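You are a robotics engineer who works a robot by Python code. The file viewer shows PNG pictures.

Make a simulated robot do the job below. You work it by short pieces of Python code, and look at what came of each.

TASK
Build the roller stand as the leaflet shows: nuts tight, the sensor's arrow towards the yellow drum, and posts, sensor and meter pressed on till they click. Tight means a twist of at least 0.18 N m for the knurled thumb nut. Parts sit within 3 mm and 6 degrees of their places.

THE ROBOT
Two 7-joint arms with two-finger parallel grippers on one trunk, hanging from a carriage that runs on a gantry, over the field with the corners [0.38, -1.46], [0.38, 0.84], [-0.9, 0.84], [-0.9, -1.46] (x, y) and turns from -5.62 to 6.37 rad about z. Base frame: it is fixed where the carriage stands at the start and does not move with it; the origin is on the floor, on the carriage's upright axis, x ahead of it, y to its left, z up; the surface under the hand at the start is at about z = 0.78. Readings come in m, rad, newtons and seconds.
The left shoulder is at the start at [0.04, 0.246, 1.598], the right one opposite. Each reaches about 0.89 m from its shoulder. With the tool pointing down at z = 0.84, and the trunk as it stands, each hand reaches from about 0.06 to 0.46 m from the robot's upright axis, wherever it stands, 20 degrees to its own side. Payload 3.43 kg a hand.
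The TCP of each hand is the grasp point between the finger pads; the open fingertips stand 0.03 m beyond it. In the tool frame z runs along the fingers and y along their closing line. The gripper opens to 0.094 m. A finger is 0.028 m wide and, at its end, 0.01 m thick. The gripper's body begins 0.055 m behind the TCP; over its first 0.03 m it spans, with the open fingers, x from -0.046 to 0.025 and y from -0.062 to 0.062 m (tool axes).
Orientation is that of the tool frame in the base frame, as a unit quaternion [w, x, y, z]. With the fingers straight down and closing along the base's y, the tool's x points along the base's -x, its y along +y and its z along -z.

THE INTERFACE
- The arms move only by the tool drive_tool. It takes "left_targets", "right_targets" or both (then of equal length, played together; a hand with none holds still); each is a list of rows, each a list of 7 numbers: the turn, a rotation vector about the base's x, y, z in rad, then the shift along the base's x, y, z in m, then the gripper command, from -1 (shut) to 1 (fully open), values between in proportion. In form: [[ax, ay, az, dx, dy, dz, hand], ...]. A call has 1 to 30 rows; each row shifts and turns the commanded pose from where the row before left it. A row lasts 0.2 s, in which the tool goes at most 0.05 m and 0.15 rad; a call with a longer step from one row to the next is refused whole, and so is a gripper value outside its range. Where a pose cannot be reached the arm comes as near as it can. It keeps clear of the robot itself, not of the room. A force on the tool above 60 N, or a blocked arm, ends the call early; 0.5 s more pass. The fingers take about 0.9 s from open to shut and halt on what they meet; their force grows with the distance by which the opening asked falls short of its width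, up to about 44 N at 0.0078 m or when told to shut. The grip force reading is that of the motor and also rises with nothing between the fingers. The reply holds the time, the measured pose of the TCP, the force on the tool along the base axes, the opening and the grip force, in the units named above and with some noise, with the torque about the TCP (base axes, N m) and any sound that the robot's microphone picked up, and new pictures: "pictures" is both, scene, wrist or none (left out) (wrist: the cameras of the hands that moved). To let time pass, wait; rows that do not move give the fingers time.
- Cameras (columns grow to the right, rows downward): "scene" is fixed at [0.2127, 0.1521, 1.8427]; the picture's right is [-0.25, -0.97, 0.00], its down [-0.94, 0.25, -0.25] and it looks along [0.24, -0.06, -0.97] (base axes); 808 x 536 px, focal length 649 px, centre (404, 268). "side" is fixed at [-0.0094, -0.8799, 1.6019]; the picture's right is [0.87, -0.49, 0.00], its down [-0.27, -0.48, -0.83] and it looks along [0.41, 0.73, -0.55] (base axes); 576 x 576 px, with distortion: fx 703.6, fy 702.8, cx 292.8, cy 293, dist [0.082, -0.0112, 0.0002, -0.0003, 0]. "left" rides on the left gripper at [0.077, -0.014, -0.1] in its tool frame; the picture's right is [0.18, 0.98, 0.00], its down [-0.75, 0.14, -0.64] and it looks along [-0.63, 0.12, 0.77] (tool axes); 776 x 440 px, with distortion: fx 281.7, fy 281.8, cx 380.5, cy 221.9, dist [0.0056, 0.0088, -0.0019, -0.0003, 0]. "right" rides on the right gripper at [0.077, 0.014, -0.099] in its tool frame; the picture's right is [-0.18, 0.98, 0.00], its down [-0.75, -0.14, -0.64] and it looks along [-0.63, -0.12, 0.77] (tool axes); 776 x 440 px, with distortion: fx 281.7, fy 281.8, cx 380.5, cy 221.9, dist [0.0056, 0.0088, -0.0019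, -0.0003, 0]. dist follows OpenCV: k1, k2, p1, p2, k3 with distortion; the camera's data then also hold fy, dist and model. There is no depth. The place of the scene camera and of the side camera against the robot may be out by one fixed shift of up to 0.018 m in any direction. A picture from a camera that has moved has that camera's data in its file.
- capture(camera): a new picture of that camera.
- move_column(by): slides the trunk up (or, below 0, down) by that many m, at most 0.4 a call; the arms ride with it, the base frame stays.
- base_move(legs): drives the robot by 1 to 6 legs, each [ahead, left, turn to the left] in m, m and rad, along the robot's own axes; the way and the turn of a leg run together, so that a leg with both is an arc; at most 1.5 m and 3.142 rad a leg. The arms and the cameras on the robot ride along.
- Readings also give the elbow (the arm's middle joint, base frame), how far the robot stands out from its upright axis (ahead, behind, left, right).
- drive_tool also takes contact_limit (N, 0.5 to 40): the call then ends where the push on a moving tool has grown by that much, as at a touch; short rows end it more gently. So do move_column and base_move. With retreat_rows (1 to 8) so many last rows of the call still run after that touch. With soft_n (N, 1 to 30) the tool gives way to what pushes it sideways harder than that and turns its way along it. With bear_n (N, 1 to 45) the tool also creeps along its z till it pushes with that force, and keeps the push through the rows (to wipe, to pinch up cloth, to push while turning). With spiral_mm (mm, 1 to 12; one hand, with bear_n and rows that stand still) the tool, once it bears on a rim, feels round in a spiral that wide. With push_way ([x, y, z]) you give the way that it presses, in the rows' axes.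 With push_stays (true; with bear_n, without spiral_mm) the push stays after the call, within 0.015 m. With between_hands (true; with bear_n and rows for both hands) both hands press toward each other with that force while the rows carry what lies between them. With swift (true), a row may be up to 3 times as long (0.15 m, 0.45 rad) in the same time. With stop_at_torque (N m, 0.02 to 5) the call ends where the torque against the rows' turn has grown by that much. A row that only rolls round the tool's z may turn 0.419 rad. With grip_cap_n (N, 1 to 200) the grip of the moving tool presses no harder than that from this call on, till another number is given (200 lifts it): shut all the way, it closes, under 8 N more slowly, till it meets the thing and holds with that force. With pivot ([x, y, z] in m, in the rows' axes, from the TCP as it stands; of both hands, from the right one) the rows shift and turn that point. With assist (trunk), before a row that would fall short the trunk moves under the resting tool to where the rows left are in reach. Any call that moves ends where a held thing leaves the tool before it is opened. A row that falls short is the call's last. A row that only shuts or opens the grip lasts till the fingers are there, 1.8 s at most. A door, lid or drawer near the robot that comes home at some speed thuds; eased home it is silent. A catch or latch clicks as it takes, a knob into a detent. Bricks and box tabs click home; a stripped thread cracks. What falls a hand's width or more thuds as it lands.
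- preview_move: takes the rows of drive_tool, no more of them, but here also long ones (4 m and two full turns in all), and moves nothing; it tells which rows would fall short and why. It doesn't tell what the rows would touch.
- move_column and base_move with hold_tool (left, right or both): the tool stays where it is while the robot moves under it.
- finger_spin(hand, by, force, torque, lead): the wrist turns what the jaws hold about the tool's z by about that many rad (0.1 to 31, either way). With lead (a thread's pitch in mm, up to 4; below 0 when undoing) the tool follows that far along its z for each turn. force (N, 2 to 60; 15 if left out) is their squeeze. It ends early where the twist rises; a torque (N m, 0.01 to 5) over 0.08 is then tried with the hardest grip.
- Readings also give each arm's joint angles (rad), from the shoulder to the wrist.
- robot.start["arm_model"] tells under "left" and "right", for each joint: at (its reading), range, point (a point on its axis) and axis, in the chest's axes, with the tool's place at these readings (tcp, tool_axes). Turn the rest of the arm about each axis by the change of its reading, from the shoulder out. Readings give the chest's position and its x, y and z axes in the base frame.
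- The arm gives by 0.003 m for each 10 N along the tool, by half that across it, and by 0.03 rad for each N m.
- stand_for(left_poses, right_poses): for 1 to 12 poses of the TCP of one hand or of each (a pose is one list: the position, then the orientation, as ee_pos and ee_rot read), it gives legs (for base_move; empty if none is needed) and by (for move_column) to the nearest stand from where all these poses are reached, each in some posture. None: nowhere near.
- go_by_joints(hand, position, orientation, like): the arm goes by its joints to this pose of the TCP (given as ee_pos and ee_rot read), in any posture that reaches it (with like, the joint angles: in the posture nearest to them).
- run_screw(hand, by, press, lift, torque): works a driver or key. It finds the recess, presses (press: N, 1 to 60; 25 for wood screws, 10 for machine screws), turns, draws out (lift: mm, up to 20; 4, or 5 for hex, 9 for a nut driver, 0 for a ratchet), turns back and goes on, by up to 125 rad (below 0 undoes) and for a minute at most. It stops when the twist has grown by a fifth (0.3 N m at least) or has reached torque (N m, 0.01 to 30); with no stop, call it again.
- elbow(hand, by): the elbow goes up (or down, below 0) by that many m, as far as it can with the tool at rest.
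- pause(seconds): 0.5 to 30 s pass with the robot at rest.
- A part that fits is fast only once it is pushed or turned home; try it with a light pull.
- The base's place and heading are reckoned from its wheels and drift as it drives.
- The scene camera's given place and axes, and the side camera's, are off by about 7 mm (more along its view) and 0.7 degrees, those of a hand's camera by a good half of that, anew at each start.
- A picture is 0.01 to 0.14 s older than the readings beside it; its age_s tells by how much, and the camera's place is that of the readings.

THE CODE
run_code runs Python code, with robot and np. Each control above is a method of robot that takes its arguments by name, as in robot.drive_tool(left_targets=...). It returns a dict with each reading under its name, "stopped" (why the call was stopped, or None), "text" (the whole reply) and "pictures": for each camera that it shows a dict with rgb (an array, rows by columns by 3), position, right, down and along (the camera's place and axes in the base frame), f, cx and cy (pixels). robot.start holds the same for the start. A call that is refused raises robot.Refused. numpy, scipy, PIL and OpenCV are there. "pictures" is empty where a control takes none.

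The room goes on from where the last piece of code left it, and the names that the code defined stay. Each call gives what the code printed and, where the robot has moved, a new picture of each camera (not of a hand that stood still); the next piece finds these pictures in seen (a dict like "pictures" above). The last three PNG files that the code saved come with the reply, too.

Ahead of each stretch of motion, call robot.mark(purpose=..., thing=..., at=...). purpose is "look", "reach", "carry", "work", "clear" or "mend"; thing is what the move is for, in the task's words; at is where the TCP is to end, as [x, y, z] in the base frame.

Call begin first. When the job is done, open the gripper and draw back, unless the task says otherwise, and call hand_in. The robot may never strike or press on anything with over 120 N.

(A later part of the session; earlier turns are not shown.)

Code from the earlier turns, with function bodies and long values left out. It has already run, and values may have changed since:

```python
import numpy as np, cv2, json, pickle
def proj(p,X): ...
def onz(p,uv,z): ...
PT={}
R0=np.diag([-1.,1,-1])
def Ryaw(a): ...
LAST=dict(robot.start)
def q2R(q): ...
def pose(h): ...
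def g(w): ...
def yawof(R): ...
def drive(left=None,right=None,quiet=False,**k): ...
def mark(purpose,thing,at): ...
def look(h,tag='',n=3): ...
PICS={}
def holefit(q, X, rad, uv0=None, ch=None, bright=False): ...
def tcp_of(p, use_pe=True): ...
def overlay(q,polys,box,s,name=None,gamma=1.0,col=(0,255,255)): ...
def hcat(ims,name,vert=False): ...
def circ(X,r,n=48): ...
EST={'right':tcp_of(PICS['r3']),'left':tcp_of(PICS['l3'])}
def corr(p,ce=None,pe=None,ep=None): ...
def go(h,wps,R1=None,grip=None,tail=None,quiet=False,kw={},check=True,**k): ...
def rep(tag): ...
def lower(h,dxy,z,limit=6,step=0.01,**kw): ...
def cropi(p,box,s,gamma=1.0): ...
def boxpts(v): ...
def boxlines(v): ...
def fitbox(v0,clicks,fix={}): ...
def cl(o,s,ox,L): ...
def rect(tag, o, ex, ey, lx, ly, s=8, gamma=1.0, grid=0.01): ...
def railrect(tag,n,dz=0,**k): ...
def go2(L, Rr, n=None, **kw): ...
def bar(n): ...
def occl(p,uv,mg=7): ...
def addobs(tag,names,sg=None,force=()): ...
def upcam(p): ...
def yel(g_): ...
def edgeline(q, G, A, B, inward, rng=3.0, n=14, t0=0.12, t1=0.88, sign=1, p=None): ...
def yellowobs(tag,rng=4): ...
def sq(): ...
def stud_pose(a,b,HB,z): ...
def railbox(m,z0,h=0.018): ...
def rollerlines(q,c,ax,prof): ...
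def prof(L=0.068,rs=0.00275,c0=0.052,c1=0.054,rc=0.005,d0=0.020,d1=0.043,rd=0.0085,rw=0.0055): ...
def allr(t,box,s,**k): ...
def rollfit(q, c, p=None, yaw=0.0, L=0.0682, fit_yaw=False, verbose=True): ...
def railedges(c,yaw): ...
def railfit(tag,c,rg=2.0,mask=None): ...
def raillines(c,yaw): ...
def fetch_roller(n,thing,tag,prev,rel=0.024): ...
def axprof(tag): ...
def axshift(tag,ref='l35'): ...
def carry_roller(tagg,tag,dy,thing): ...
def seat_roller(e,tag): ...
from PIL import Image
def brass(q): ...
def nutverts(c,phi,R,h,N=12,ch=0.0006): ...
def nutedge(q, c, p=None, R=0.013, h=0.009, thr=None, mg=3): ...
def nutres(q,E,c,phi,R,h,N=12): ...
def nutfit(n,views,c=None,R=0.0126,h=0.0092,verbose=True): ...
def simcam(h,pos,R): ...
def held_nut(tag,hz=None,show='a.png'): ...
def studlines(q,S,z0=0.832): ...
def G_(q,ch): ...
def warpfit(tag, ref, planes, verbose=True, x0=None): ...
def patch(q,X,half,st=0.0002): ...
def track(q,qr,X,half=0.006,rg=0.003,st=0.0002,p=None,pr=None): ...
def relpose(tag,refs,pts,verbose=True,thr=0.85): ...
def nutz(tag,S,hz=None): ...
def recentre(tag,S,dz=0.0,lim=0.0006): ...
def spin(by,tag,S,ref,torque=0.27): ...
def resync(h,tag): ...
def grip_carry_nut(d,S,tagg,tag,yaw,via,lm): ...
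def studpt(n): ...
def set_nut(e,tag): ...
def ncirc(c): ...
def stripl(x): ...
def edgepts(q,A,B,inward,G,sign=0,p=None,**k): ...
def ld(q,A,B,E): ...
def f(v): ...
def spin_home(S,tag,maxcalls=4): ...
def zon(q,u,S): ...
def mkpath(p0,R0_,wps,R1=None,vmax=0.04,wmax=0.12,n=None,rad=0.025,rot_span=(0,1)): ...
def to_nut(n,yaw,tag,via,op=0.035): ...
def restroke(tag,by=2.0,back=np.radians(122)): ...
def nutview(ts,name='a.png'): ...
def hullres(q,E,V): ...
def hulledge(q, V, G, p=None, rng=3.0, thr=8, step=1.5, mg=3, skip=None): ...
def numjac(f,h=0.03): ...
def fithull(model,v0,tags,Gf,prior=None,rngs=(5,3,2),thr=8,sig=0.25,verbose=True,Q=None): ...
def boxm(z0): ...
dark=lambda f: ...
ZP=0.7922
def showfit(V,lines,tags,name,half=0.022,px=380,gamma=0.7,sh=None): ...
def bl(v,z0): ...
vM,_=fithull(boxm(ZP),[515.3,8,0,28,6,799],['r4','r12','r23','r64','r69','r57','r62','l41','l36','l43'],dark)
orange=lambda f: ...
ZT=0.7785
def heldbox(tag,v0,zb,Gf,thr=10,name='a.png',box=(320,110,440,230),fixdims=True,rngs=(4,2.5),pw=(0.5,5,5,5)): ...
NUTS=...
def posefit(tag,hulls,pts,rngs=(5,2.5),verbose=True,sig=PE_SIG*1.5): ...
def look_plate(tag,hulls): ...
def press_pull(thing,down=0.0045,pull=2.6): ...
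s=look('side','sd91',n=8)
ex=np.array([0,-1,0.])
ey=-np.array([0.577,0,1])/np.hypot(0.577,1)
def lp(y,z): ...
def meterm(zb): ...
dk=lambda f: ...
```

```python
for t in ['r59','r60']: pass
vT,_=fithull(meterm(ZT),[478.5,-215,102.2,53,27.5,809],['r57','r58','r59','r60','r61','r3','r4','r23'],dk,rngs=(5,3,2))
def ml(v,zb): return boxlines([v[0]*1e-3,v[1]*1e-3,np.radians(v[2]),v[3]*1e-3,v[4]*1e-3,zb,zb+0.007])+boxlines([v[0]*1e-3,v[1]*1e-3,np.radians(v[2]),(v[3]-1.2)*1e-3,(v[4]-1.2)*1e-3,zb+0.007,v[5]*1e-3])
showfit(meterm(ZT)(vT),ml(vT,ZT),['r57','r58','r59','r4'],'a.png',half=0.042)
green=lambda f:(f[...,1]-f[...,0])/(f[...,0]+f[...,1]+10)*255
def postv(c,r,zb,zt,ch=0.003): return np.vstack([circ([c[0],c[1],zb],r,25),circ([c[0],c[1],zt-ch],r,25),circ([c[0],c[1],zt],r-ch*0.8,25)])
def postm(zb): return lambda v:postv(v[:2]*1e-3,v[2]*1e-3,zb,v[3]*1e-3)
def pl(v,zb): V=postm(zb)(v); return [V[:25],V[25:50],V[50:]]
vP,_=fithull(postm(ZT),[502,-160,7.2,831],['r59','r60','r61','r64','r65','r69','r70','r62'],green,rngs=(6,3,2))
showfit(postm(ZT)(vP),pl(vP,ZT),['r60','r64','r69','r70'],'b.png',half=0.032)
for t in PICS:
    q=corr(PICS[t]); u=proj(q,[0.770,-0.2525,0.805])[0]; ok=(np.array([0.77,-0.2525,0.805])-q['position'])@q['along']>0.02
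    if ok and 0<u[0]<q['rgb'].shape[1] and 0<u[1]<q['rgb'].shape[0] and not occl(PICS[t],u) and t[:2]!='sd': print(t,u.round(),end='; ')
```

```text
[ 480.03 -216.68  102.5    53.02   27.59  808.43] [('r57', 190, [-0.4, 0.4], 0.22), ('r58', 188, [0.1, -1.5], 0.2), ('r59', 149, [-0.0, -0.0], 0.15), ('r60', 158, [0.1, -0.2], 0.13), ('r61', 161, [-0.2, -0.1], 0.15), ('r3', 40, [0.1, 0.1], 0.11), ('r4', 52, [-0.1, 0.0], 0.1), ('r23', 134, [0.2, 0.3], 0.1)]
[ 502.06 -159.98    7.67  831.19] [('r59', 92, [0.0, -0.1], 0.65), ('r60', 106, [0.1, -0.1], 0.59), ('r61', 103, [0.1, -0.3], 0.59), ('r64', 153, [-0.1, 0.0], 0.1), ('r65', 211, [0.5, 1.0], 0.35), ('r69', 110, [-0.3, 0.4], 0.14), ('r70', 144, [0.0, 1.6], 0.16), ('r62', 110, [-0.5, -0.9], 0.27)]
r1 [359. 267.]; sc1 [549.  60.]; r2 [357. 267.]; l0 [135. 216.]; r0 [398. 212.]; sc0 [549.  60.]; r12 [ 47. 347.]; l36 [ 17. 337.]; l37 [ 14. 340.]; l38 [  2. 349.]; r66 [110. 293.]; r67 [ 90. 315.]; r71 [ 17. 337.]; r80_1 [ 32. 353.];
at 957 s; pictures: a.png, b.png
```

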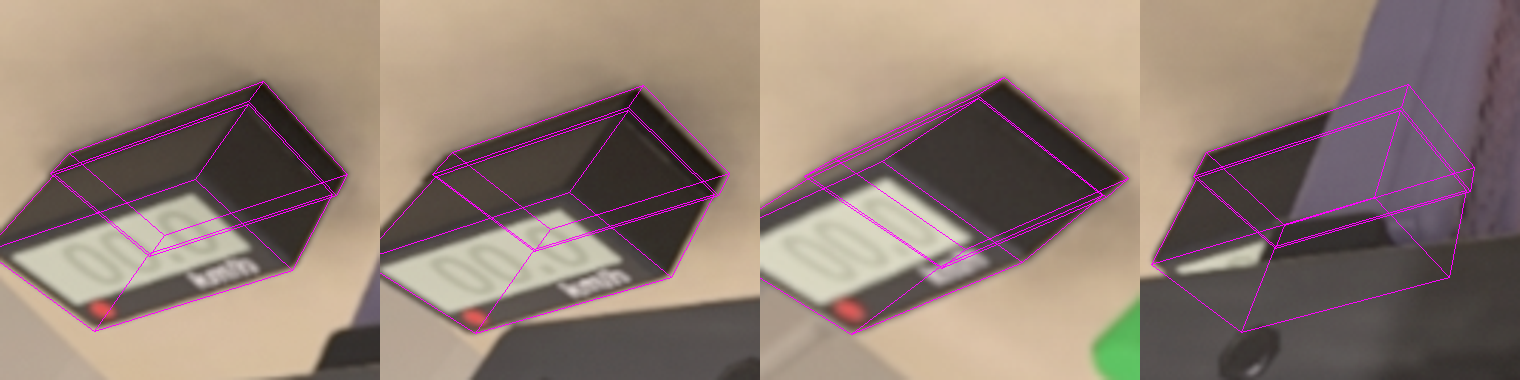

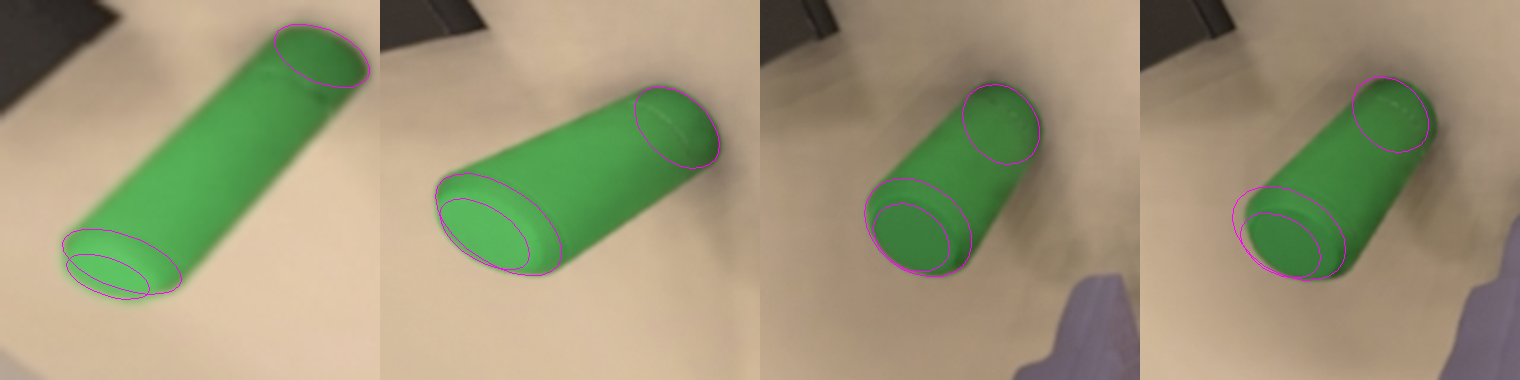

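```python
tp,Rt=tcp_of(PICS['r91']); EST['right']=(np.array([0.5150,0.0382,0.8392]),EST['right'][1])
p0=EST['right'][0]
mark('clear','sensor',p0+[0,0,0.048])
drive(right=[[0,0,0,0,0,-0.001,g(0.026)],[0,0,0,0,0,0,g(0.026)],[0,0,0,0,0,0,g(0.026)]]); EST['right']=(p0-[0,0,0.001],EST['right'][1])
assert LAST['right_width']>0.024
MC=np.array([0.4800,-0.2165]); MY=np.radians(102.5+90)
mark('reach','meter',np.r_[MC,0.8205])
p0=EST['right'][0]
go('right',[p0+[0,0,0.052],np.r_[MC+[0.0,0.005],0.892],np.r_[MC,0.850]],Ryaw(MY),grip=g(0.065),grip_at=0.35,rad=0.025,vmax=0.042,wmax=0.148,rot_span=(0.1,0.86),hold=1)
print(LAST['right_elbow'])
tag='r92'; p=look('right',tag); tp,Rt=rep(tag)
v,_=fithull(meterm(ZT),vT,[tag],dk,prior=lambda v:(v[2:]-vT[2:])*np.array([0.5,5,5,5]),sig=0.01,rngs=(6,3,2))
d=np.r_[v[:2]*1e-3,tp[2]-0.04]-tp; print('meter in tool',(Rt.T@d*1000).round(2),v[2]+90-np.degrees(yawof(Rt))%360)
overlay(corr(p),ml(v,ZT),(270,80,490,240),6,'a.png',gamma=0.8,col=(0,255,255))
```

```text
right t=958.3 [0.5151 0.0387 0.8386] yaw 90.16 tilt [ 0.   -0.16] F [-0.2, 0.0, 1.1] M [0.01, 0.05, -0.01] w 0.0254 gf 0.1 q [ 1.13  0.39 -2.02  1.8  -1.04 -0.53  1.35]
  stopped: None | ['left_mean force: [0.36, -0.01, -0.08]', 'right_mean force: [0.0, -0.12, -0.66]', "right joints allow a turn about the tool's z of: [1.92, -4.538]", 'stops so far: 1, the hardest at 76 N'] chest [0.2194, 0.1322, 1.3869]
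right t=964.0 [ 0.4799 -0.2159  0.8501] yaw -167.60 tilt [-0.13  0.1 ] F [0.1, 0.8, -0.5] M [0.0, -0.03, 0.0] w 0.0648 gf 0.0 q [ 1.16  1.17 -2.13  2.   -0.73 -0.49 -1.13]
  stopped: None | ["right joints allow a turn about the tool's z of: [4.189, -1.92]", 'stops so far: 1, the hardest at 76 N'] chest [0.2191, 0.1312, 1.3893]
[0.3957, -0.4176, 1.3088]
r92 tcp [ 0.4794 -0.2168  0.8501] - cmd [-0.6 -0.3  0.1] yaw -167.56 tilt [-0.26  0.01]
[ 479.38 -217.45  102.63   53.91   27.55  808.58] [('r92', 202, [-0.0, -0.0], 0.14)]
meter in tool [-0.09  0.43 40.  ] 0.19134971819460134
at 964 s; pictures: scene, right, side, a.png
```

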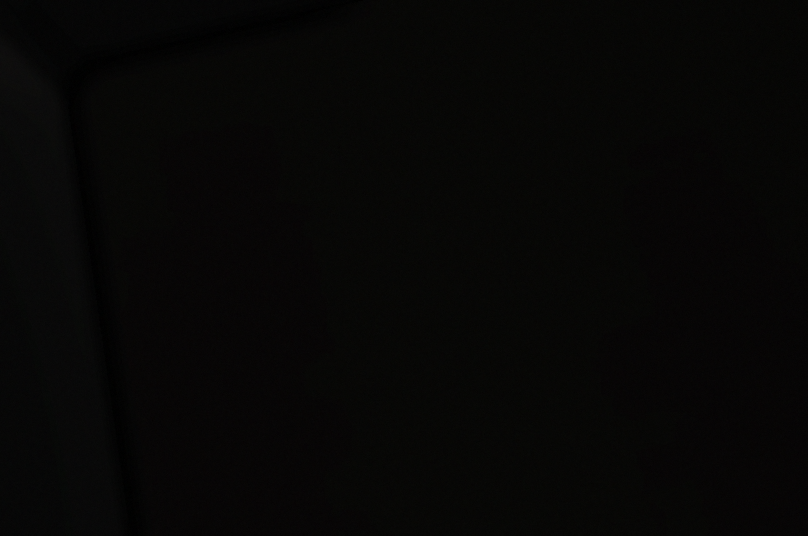

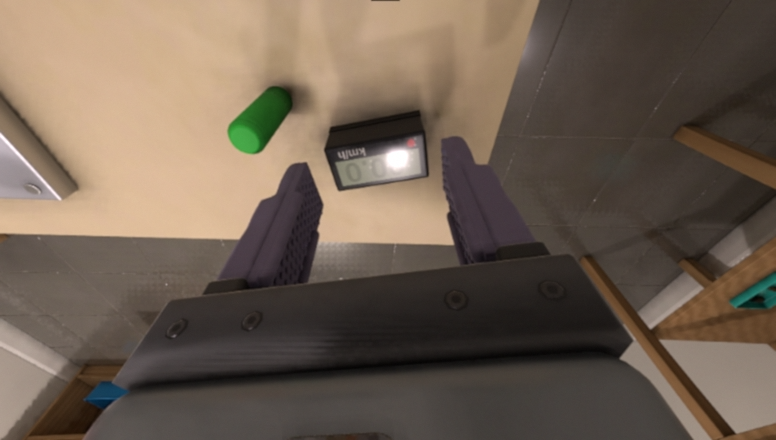

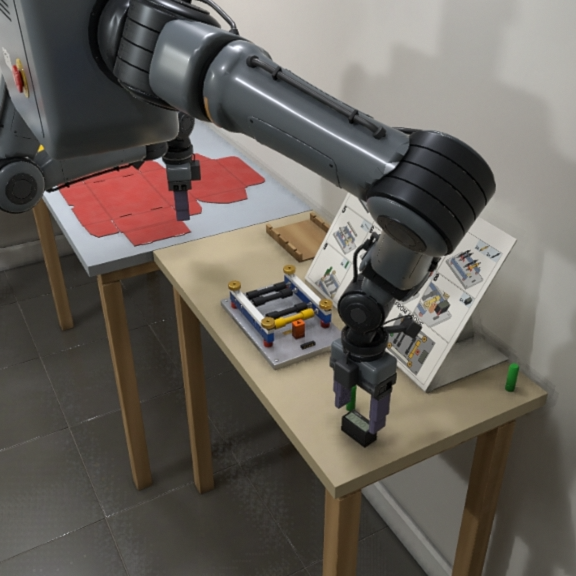

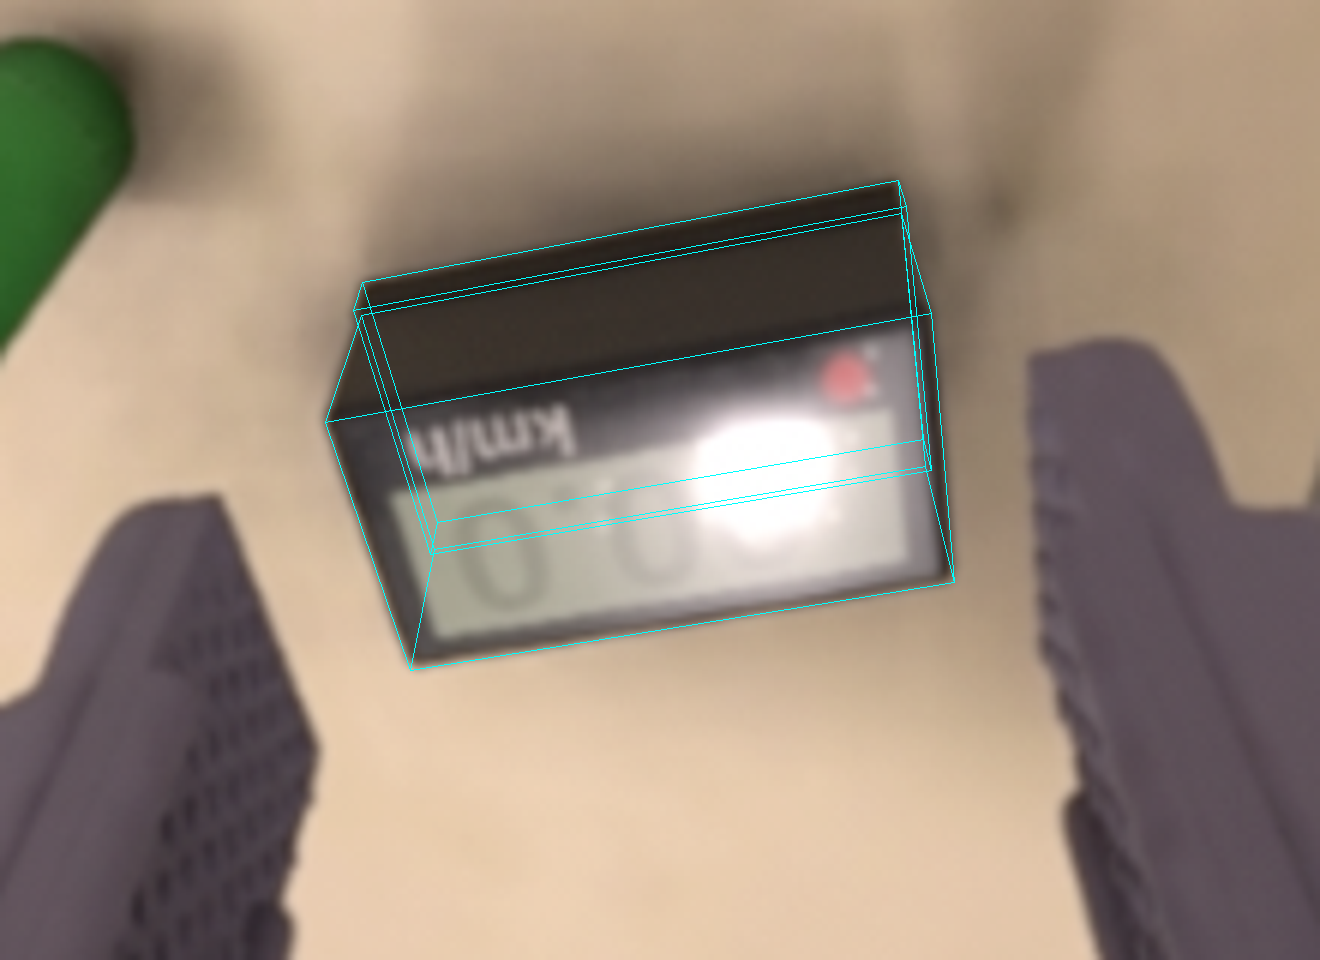

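```python
p0=EST['right'][0]
go('right',[np.r_[p0[:2]+[0.0001,-0.0006],0.8205]],vmax=0.016,tail=[-1])
tag='r93'; p=look('right',tag); tp,Rt=rep(tag); assert 0.049<LAST['right_width']<0.054
zbM=ZT-0.8205; qu=upcam(p); v0=np.array([0,-0.3,90,53.5,27.55,(0.8085-0.8205)*1000])
vHM,_=fithull(meterm(zbM),v0,[tag],dk,prior=lambda v:(v[2:]-v0[2:])*np.array([0.5,5,5,5]),sig=0.01,Q={tag:qu},rngs=(4,2.5))
overlay(qu,ml(vHM,zbM),(290,100,470,240),6,'c.png',gamma=0.8,col=(0,255,255))
assert abs(vHM[0])<2 and abs(vHM[2]-90)<2
HM=np.array([0.5152,0.00825]); R=Ryaw(np.pi/2); Hm=R0@np.array([vHM[0]*1e-3,-0.0003,0])
tgt=np.r_[HM-(R@Hm)[:2],0.871]; print(tgt); p0=EST['right'][0]
mark('carry','meter',np.r_[tgt[:2],0.8345])
go('right',[p0+[0,0,0.076],np.r_[tgt[0]-0.008,tgt[1]-0.06,0.896],tgt],R,rad=0.022,vmax=0.04,wmax=0.148,rot_span=(0.17,0.95),hold=1)
tag='r94'; p=look('right',tag); tp,Rt=rep(tag); q=corr(p)
overlay(q,bl(vM,ZP)+[circ(PT['scFR'],0.004),circ(PT['scBR'],0.004),circ(NUTS['FR'],0.0027),circ(NUTS['BR'],0.0027)],(225,60,545,270),4.8,'a.png',gamma=0.8,col=(255,0,255))
```

```text
right t=966.1 [ 0.4793 -0.2163  0.8206] yaw -167.60 tilt [-0.13  0.1 ] F [-0.1, -0.9, 0.7] M [-0.03, -0.02, 0.01] w 0.0528 gf 43.8 q [ 1.09  1.11 -2.13  1.91 -0.65 -0.48 -1.17]
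  stopped: None | ["right joints allow a turn about the tool's z of: [4.363, -1.92]", 'stops so far: 1, the hardest at 76 N'] chest [0.2192, 0.1313, 1.3893]
r93 tcp [ 0.4795 -0.2154  0.8196] - cmd [-0.6  1.7 -0.9] yaw -167.64 tilt [-0.23 -0.05]
[  0.23  -0.23  90.05  53.58  27.59 -11.97] [('r93', 141, [0.0, 0.0], 0.05)]
[0.5149     0.00802087 0.871     ]
right t=971.4 [0.5143 0.009  0.8707] yaw 90.40 tilt [0. 0.] F [0.1, 0.7, -0.3] M [0.01, 0.02, 0.03] w 0.0528 gf 43.6 q [ 1.05  0.55 -1.83  1.92 -1.2  -0.59  1.31]
  stopped: None | ["right joints allow a turn about the tool's z of: [1.745, -4.538]", 'stops so far: 1, the hardest at 76 N'] chest [0.2198, 0.1307, 1.3852]
r94 tcp [0.5126 0.0089 0.8699] - cmd [-2.3  0.8 -1.1] yaw 90.30 tilt [0.06 0.15]
at 971 s; pictures: scene, right, side, c.png, a.png
```

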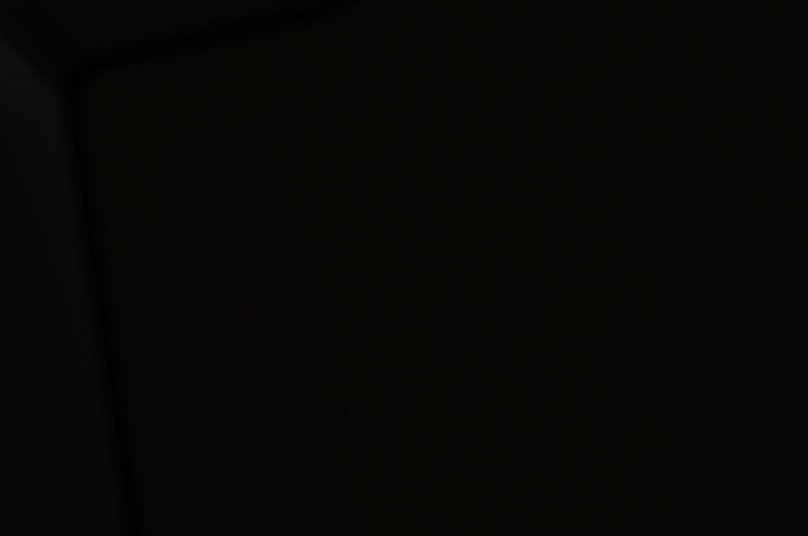

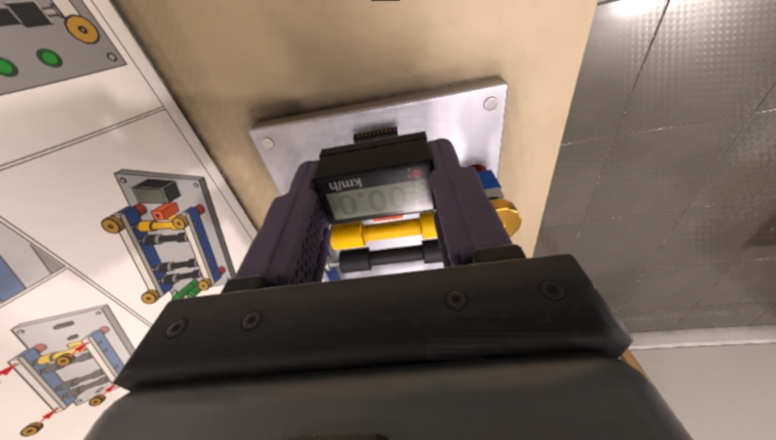

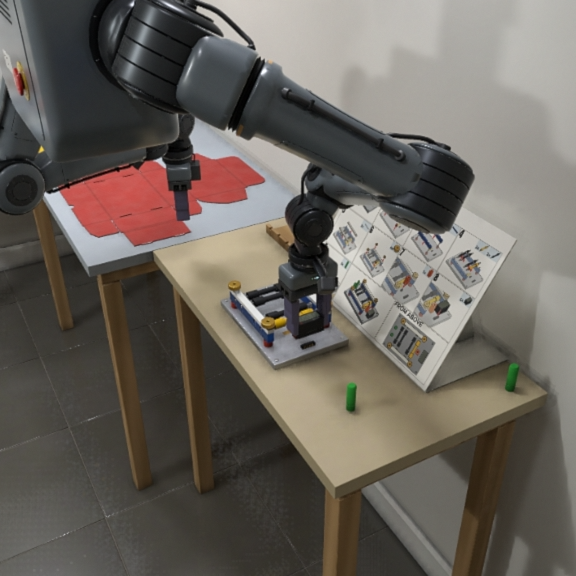

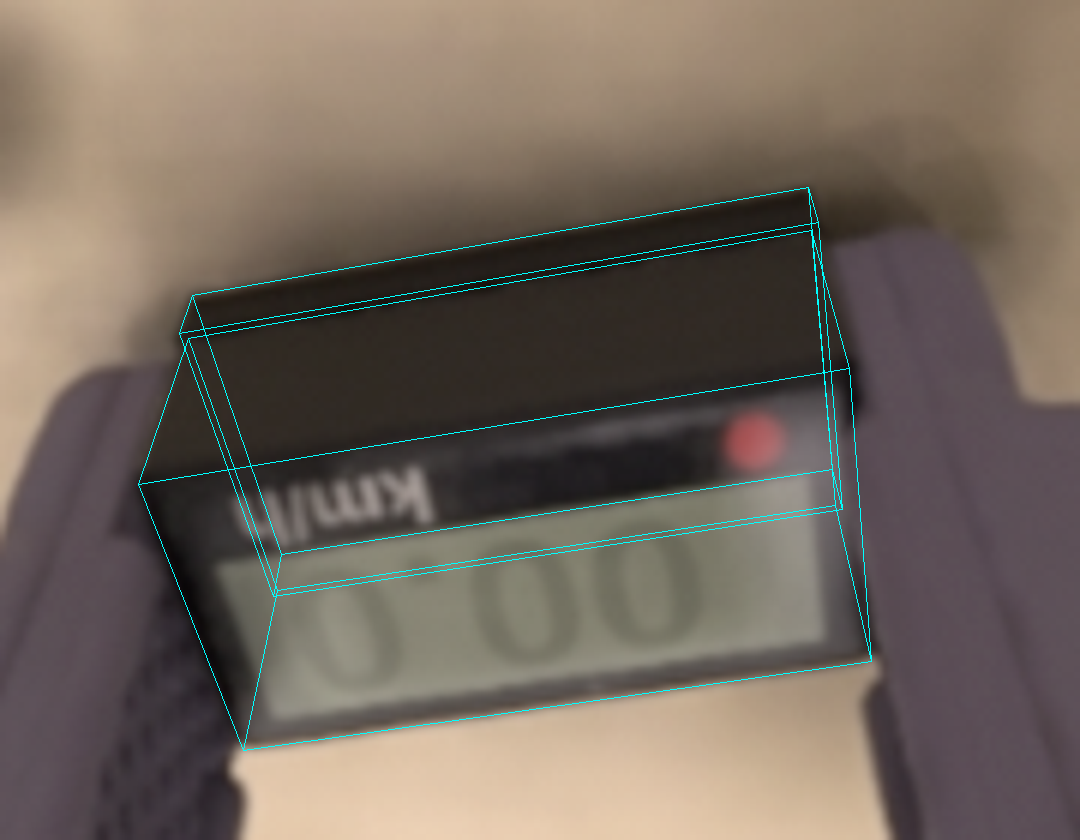

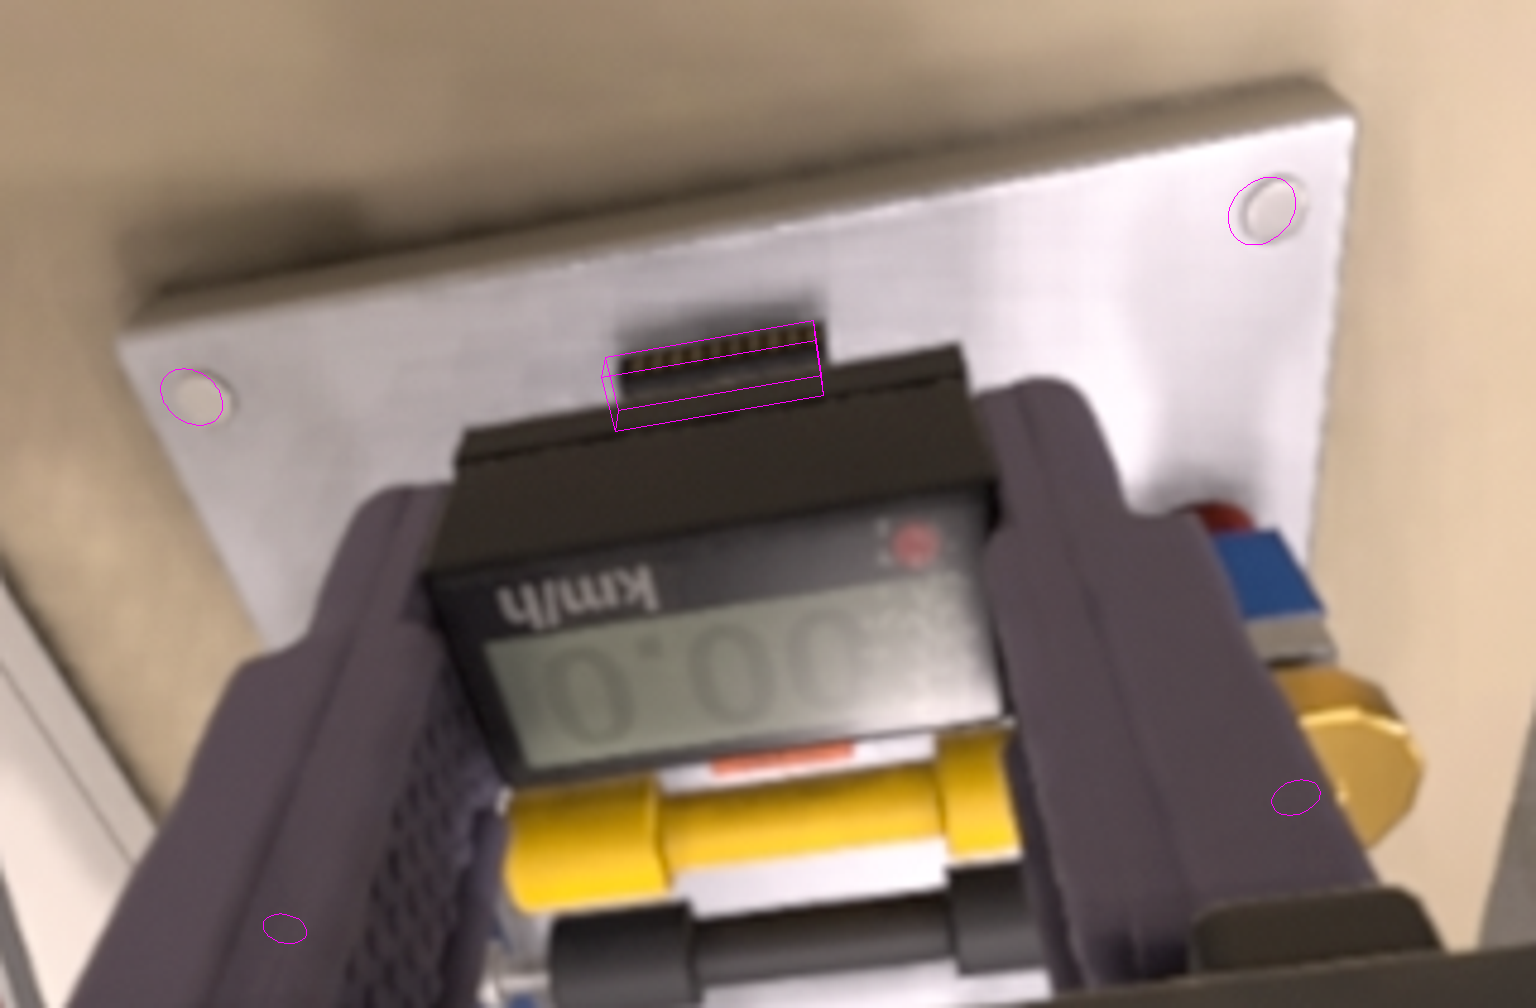

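```python
print(vM,vHM,zbM,HM,PT.keys(),NUTS)
q=corr(PICS['r94'])
overlay(q,bl(vM,ZP),(180,60,560,280),2.8,'a.png',gamma=0.8,col=(255,0,255))
print({k:proj(q,PT[k])[0].round(1) for k in PT})
```

```text
[515.19713321   8.27658653   0.03861883  27.91189857   7.50900744 798.55988153] [  0.229129    -0.2323262   90.04678697  53.57659381  27.59258515 -11.96673565] -0.04200000000000004 [0.5152  0.00825] dict_keys(['BLb', 'BLt', 'BRb', 'BRt', 'FLb', 'FLt', 'FRb', 'FRt', 'b1L', 'b1R', 'b2L', 'b2R', 'cBL', 'cBR', 'cFL', 'cFR', 'n1', 'n2', 'n3', 'n4', 'pBb', 'pBt', 'pFb', 'pFt', 'scBL', 'scBR', 'scFL', 'scFR', 'spA', 'spB', 'spC', 'spD', 'w1L', 'w1R', 'w2L', 'w2R', 'y0', 'y1', 'y2', 'y3', 'R1', 'R2', 'R3', 'R4']) {'FR': array([0.4533, 0.0482, 0.847 ]), 'BR': array([0.5772, 0.0483, 0.847 ]), 'FL': array([0.4533, 0.1922, 0.847 ]), 'BL': array([0.5772, 0.1921, 0.847 ])}
{'BLb': array([350.1, 307.2]), 'BLt': array([345.7, 353.3]), 'BRb': array([303.3, 200.6]), 'BRt': array([286.6, 247.6]), 'FLb': array([467.1, 295.2]), 'FLt': array([480.2, 342.1]), 'FRb': array([471.2, 175.2]), 'FRt': array([492.5, 220.5]), 'b1L': array([468.4, 372.2]), 'b1R': array([495.7, 316.3]), 'b2L': array([438.4, 390.2]), 'b2R': array([439.6, 346.4]), 'cBL': array([343.7, 326.5]), 'cBR': array([245.5, 131.2]), 'cFL': array([482.2, 312.9]), 'cFR': array([504.5,  85. ]), 'n1': array([322.2,   0.2]), 'n2': array([ 274.2, -175.2]), 'n3': array([ 504.5, -172.6]), 'n4': array([ -77940.9, -116316.1]), 'pBb': array([392.9, 312.2]), 'pBt': array([393.3, 321.8]), 'pFb': array([425.6, 309. ]), 'pFt': array([426.9, 318.6]), 'scBL': array([349.4, 322. ]), 'scBR': array([265. , 142.8]), 'scFL': array([474.3, 309.9]), 'scFR': array([487.9, 104.1]), 'spA': array([523.1, 114.2]), 'spB': array([160.5, -42.1]), 'spC': array([  -35.3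, -1110.4]), 'spD': array([ 652. , -755.5]), 'w1L': array([374.8, 388. ]), 'w1R': array([377.8, 346.5]), 'w2L': array([417.9, 387.6]), 'w2R': array([407.5, 346.7]), 'y0': array([415.8, 197.4]), 'y1': array([417. , 207.5]), 'y2': array([361.8, 215.4]), 'y3': array([359. , 205.7]), 'R1': array([315.6, 367.5]), 'R2': array([324.4, 379.1]), 'R3': array([332.3, 389.5]), 'R4': array([339.2, 398.3])}
at 971 s; pictures: a.png
```

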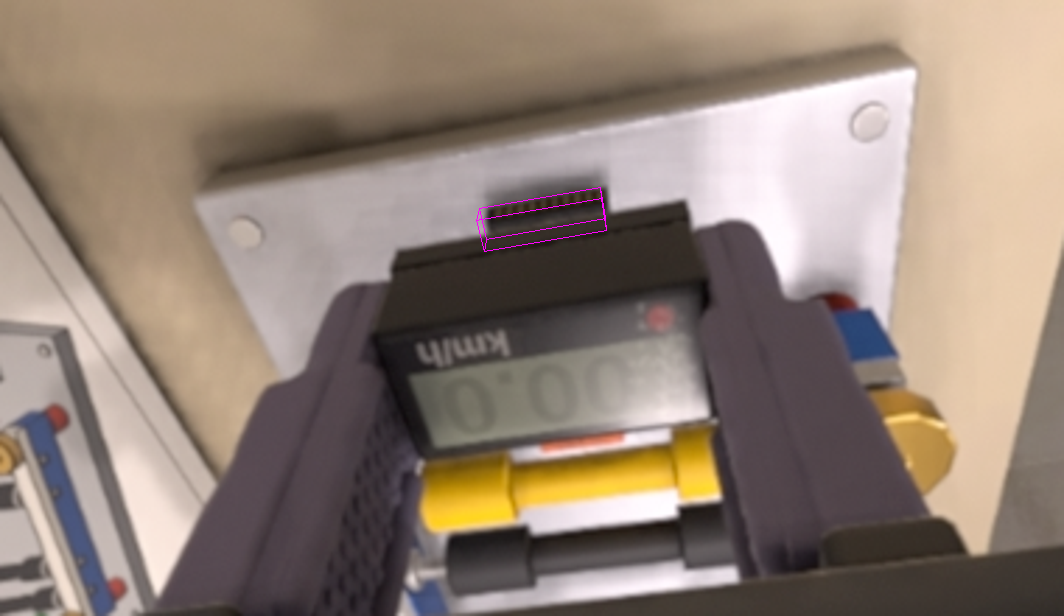

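```python
p=PICS['r94']; q=corr(p)
uF=holefit(q,PT['scFR'],0.0035,uv0=(490.2,103.3),bright=False); uB=holefit(q,PT['scBR'],0.0035,uv0=(267.0,143.1))
print(uF,uB)
def sk(u): return u[1]>141-(u[0]-354)*0.155
q=posefit('r94',[(boxm(ZP)(vM),dark,sk)],[(PT['scFR'],(490.3,103.1),0.5),(PT['scBR'],(267.3,142.9),0.5)])
tp,Rt=rep('r94')
c=tp+Rt@R0@np.array([vHM[0]*1e-3,-0.0003,zbM]); print('meter bottom centre',c.round(4),'err',((c[:2]-HM)*1e3).round(2), 'R0',R0)
overlay(q,bl(vM,ZP)+[circ(PT['scFR'],0.0035),circ(PT['scBR'],0.0035)]+[[PT['cFR']],[PT['cBR']]],(230,70,520,200),3.6,'a.png',gamma=0.8,col=(255,0,255))
print(list(PICS.keys()))
import os; print([f for f in os.listdir('.') if f.endswith('.png')])
```

```text
(array([490.57628646, 103.62788067]), array([0.44353902, 0.00057049, 0.79300557]), np.float64(0.00430407956254523), np.float64(4.150727616842256)) (array([270.21989597, 141.45742211]), array([ 0.58133916, -0.0003377 ,  0.79299059]), np.float64(0.003251332608607106), np.float64(0.5087587762619653))
r94 pe [ 0.04  2.58 -1.73  1.07 -0.05  0.08] [(35, 0.19)] [[0.0, 0.4], [0.0, -0.1]]
r94 tcp [0.5139 0.0088 0.8699] - cmd [-1.   0.7 -1.1] yaw 90.13 tilt [0.05 0.1 ]
meter bottom centre [0.5142 0.009  0.8279] err [-1.03  0.77] R0 [[-1.  0.  0.]
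 [ 0.  1.  0.]
 [ 0.  0. -1.]]
['l1', 'r1', 'sc1', 'sd1', 'l2', 'r2', 'l3', 'r3', 'l0', 'r0', 'sc0', 'sd0', 'sd3', 'r4', 'sd4', 'r5', 'r6', 'l7', 'r7', 'r8', 'r9', 'r10', 'r11', 'r12', 'r13', 'r14', 'r15', 'r16', 'r17', 'r18', 'sd18', 'r19', 'r20', 'r21', 'r22', 'l23', 'r23', 'l24', 'l25', 'l26', 'r26', 'l27', 'r27', 'l28', 'l29', 'r29', 'l30', 'l31', 'l32', 'r32', 'l33', 'r33', 'l34', 'r34', 'l35', 'l36', 'r36', 'sd36', 'l37', 'r37', 'l38', 'r38', 'l39', 'l39g', 'r39', 'l40', 'l41', 'l42', 'l42g', 'l43', 'l44', 'r44', 'sd44', 'l45', 'r45', 'l46', 'l46g', 'l47', 'l48', 'r48', 'l49', 'l50', 'l51', 'r51', 'l52', 'r52', 'l53', 'sd53', 'l54', 'l55', 'r55', 'l56', 'r56', 'r57', 'l57', 'r58', 'r59', 'r60', 'sd60', 'r61', 'r62', 'r63', 'r64', 'sd64', 'r65', 'r66', 'r67', 'r68_0', 'r68_1', 'r69', 'r70', 'r71', 'l71', 'r72', 'r73_0', 'r73_1', 'r73_2', 'l73', 'r74', 'r75', 'r76', 'r77', 'l77', 'r78_0', 'l78', 'r79', 'r80_0', 'r80_1', 'r80_2', 'l80', 'sd80', 'r81', 'r82', 'r83', 'r84a', 'r84', 'l84', 'r85', 'r86', 'r87', 'r88', 'r89', 'r90', 'sd90', 'r91', 'sd91', 'r92', 'r93', 'r94']
['a.png', 'c.png', 'b.png']
at 971 s; pictures: a.png
```

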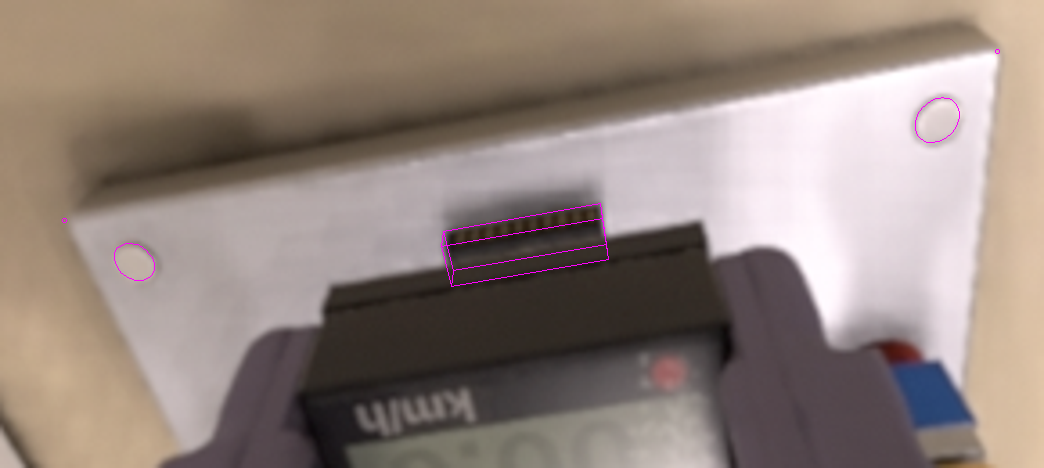

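```python
def leaf(tag,name,s=2200):
    q=corr(PICS[tag]); ys=np.arange(0.229,-0.193,-1/s); zs=np.arange(1.04,0.783,-1/s*0.866)
    Y,Z=np.meshgrid(ys,zs); X=np.c_[(0.636+0.577*(Z-0.783)).ravel(),Y.ravel(),Z.ravel()]
    u=proj(q,X).reshape(*Y.shape,2).astype(np.float32)-0.5
    im=cv2.remap(q['rgb'],u[...,0],u[...,1],cv2.INTER_CUBIC); Image.fromarray(im).save(name)
leaf('sc0','a.png',2600); leaf('r1','b.png',2600); leaf('l1','c.png',2600)
```

```text
at 971 s; pictures: a.png, b.png, c.png
```

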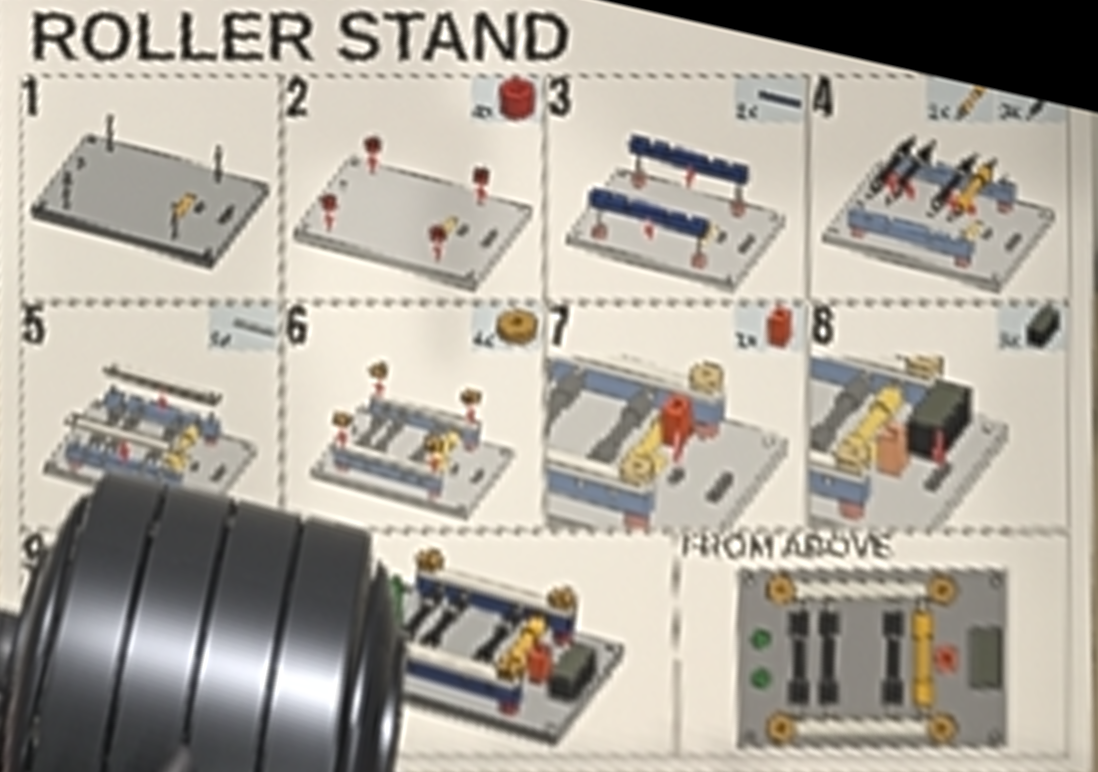

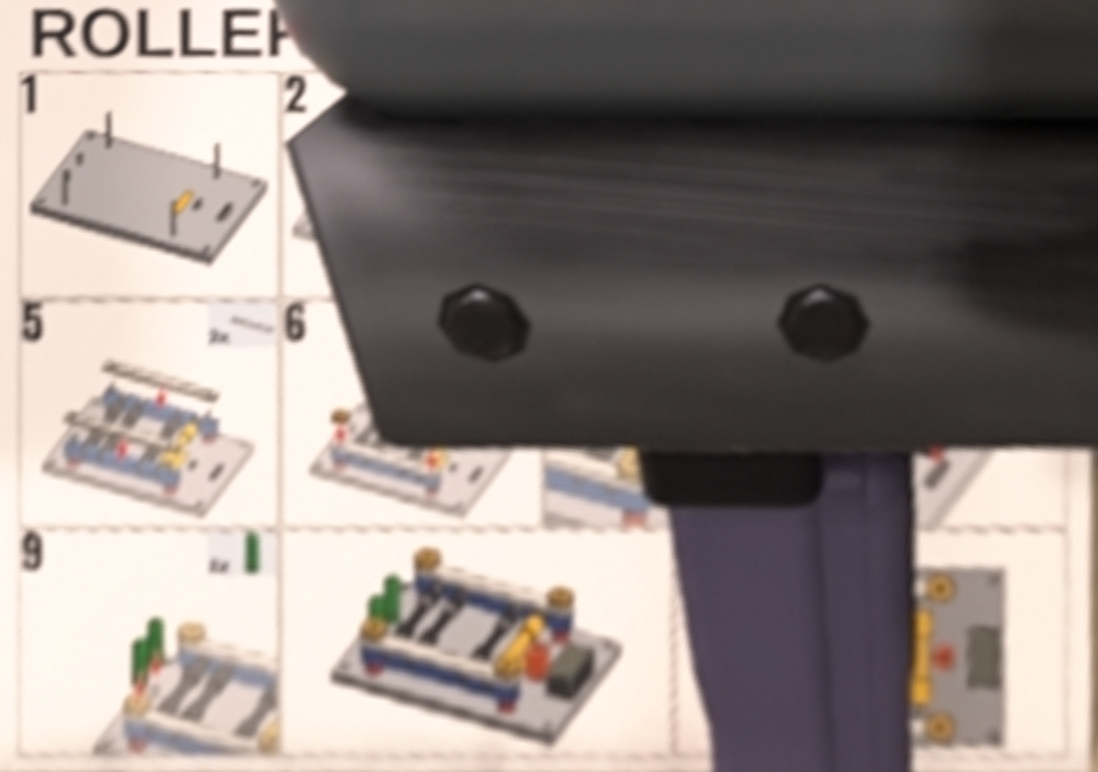

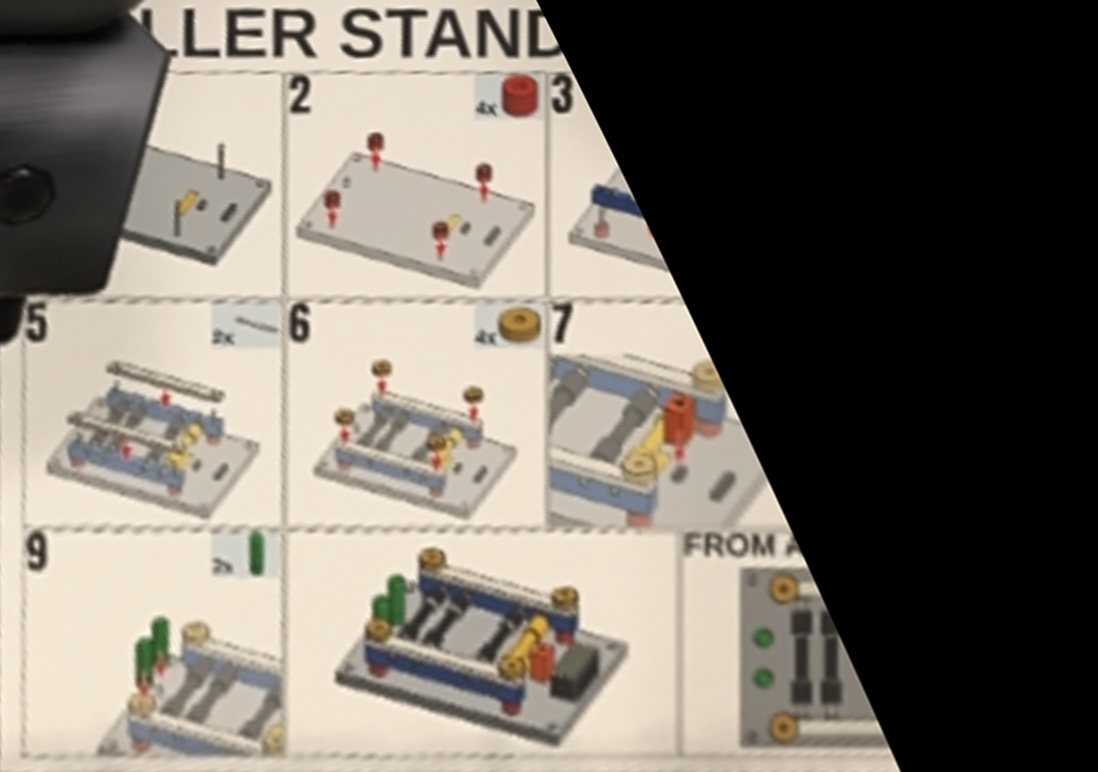

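```python
p0=EST['right'][0]; tgt=p0+[0.0010,-0.00075,0]; tgt[2]=0.8340
mark('carry','meter',tgt)
dyaw=np.radians(-0.2)
r_=[[0,0,dyaw,0.0010,-0.00075,-0.008,-1],[0,0,0,0,0,-0.008,-1],[0,0,0,0,0,-0.006,-1],[0,0,0,0,0,-0.003,-1]]+[[0,0,0,0,0,-0.0015,-1]]*8
print(sum(x[5] for x in r_)+p0[2])
r=drive(right=r_,contact_limit=5)
EST['right']=(np.array([tgt[0],tgt[1],tgt[2] if r['stopped'] is None else pose('right')[0][2]]),Ryaw(np.radians(89.8)) if abs(np.degrees(yawof(Ryaw(np.radians(90))))-90)<1e-3 else Ryaw(89.8))
print(np.degrees(yawof(EST['right'][1])))
p=look('right','r95'); cropi(p,(180,60,560,280),2.8,gamma=0.8).save('a.png')
```

```text
0.834
right t=974.4 [0.5144 0.0082 0.8346] yaw 89.76 tilt [0.16 0.16] F [-0.7, 0.9, 3.8] M [0.06, 0.05, 0.02] w 0.0528 gf 44.3 q [ 1.    0.53 -1.86  1.81 -1.09 -0.61  1.21]
  stopped: None | ["right joints allow a turn about the tool's z of: [1.92, -4.538]", 'stops so far: 1, the hardest at 76 N'] chest [0.2199, 0.1311, 1.3872]
89.8
at 974 s; pictures: scene, right, side, a.png
```

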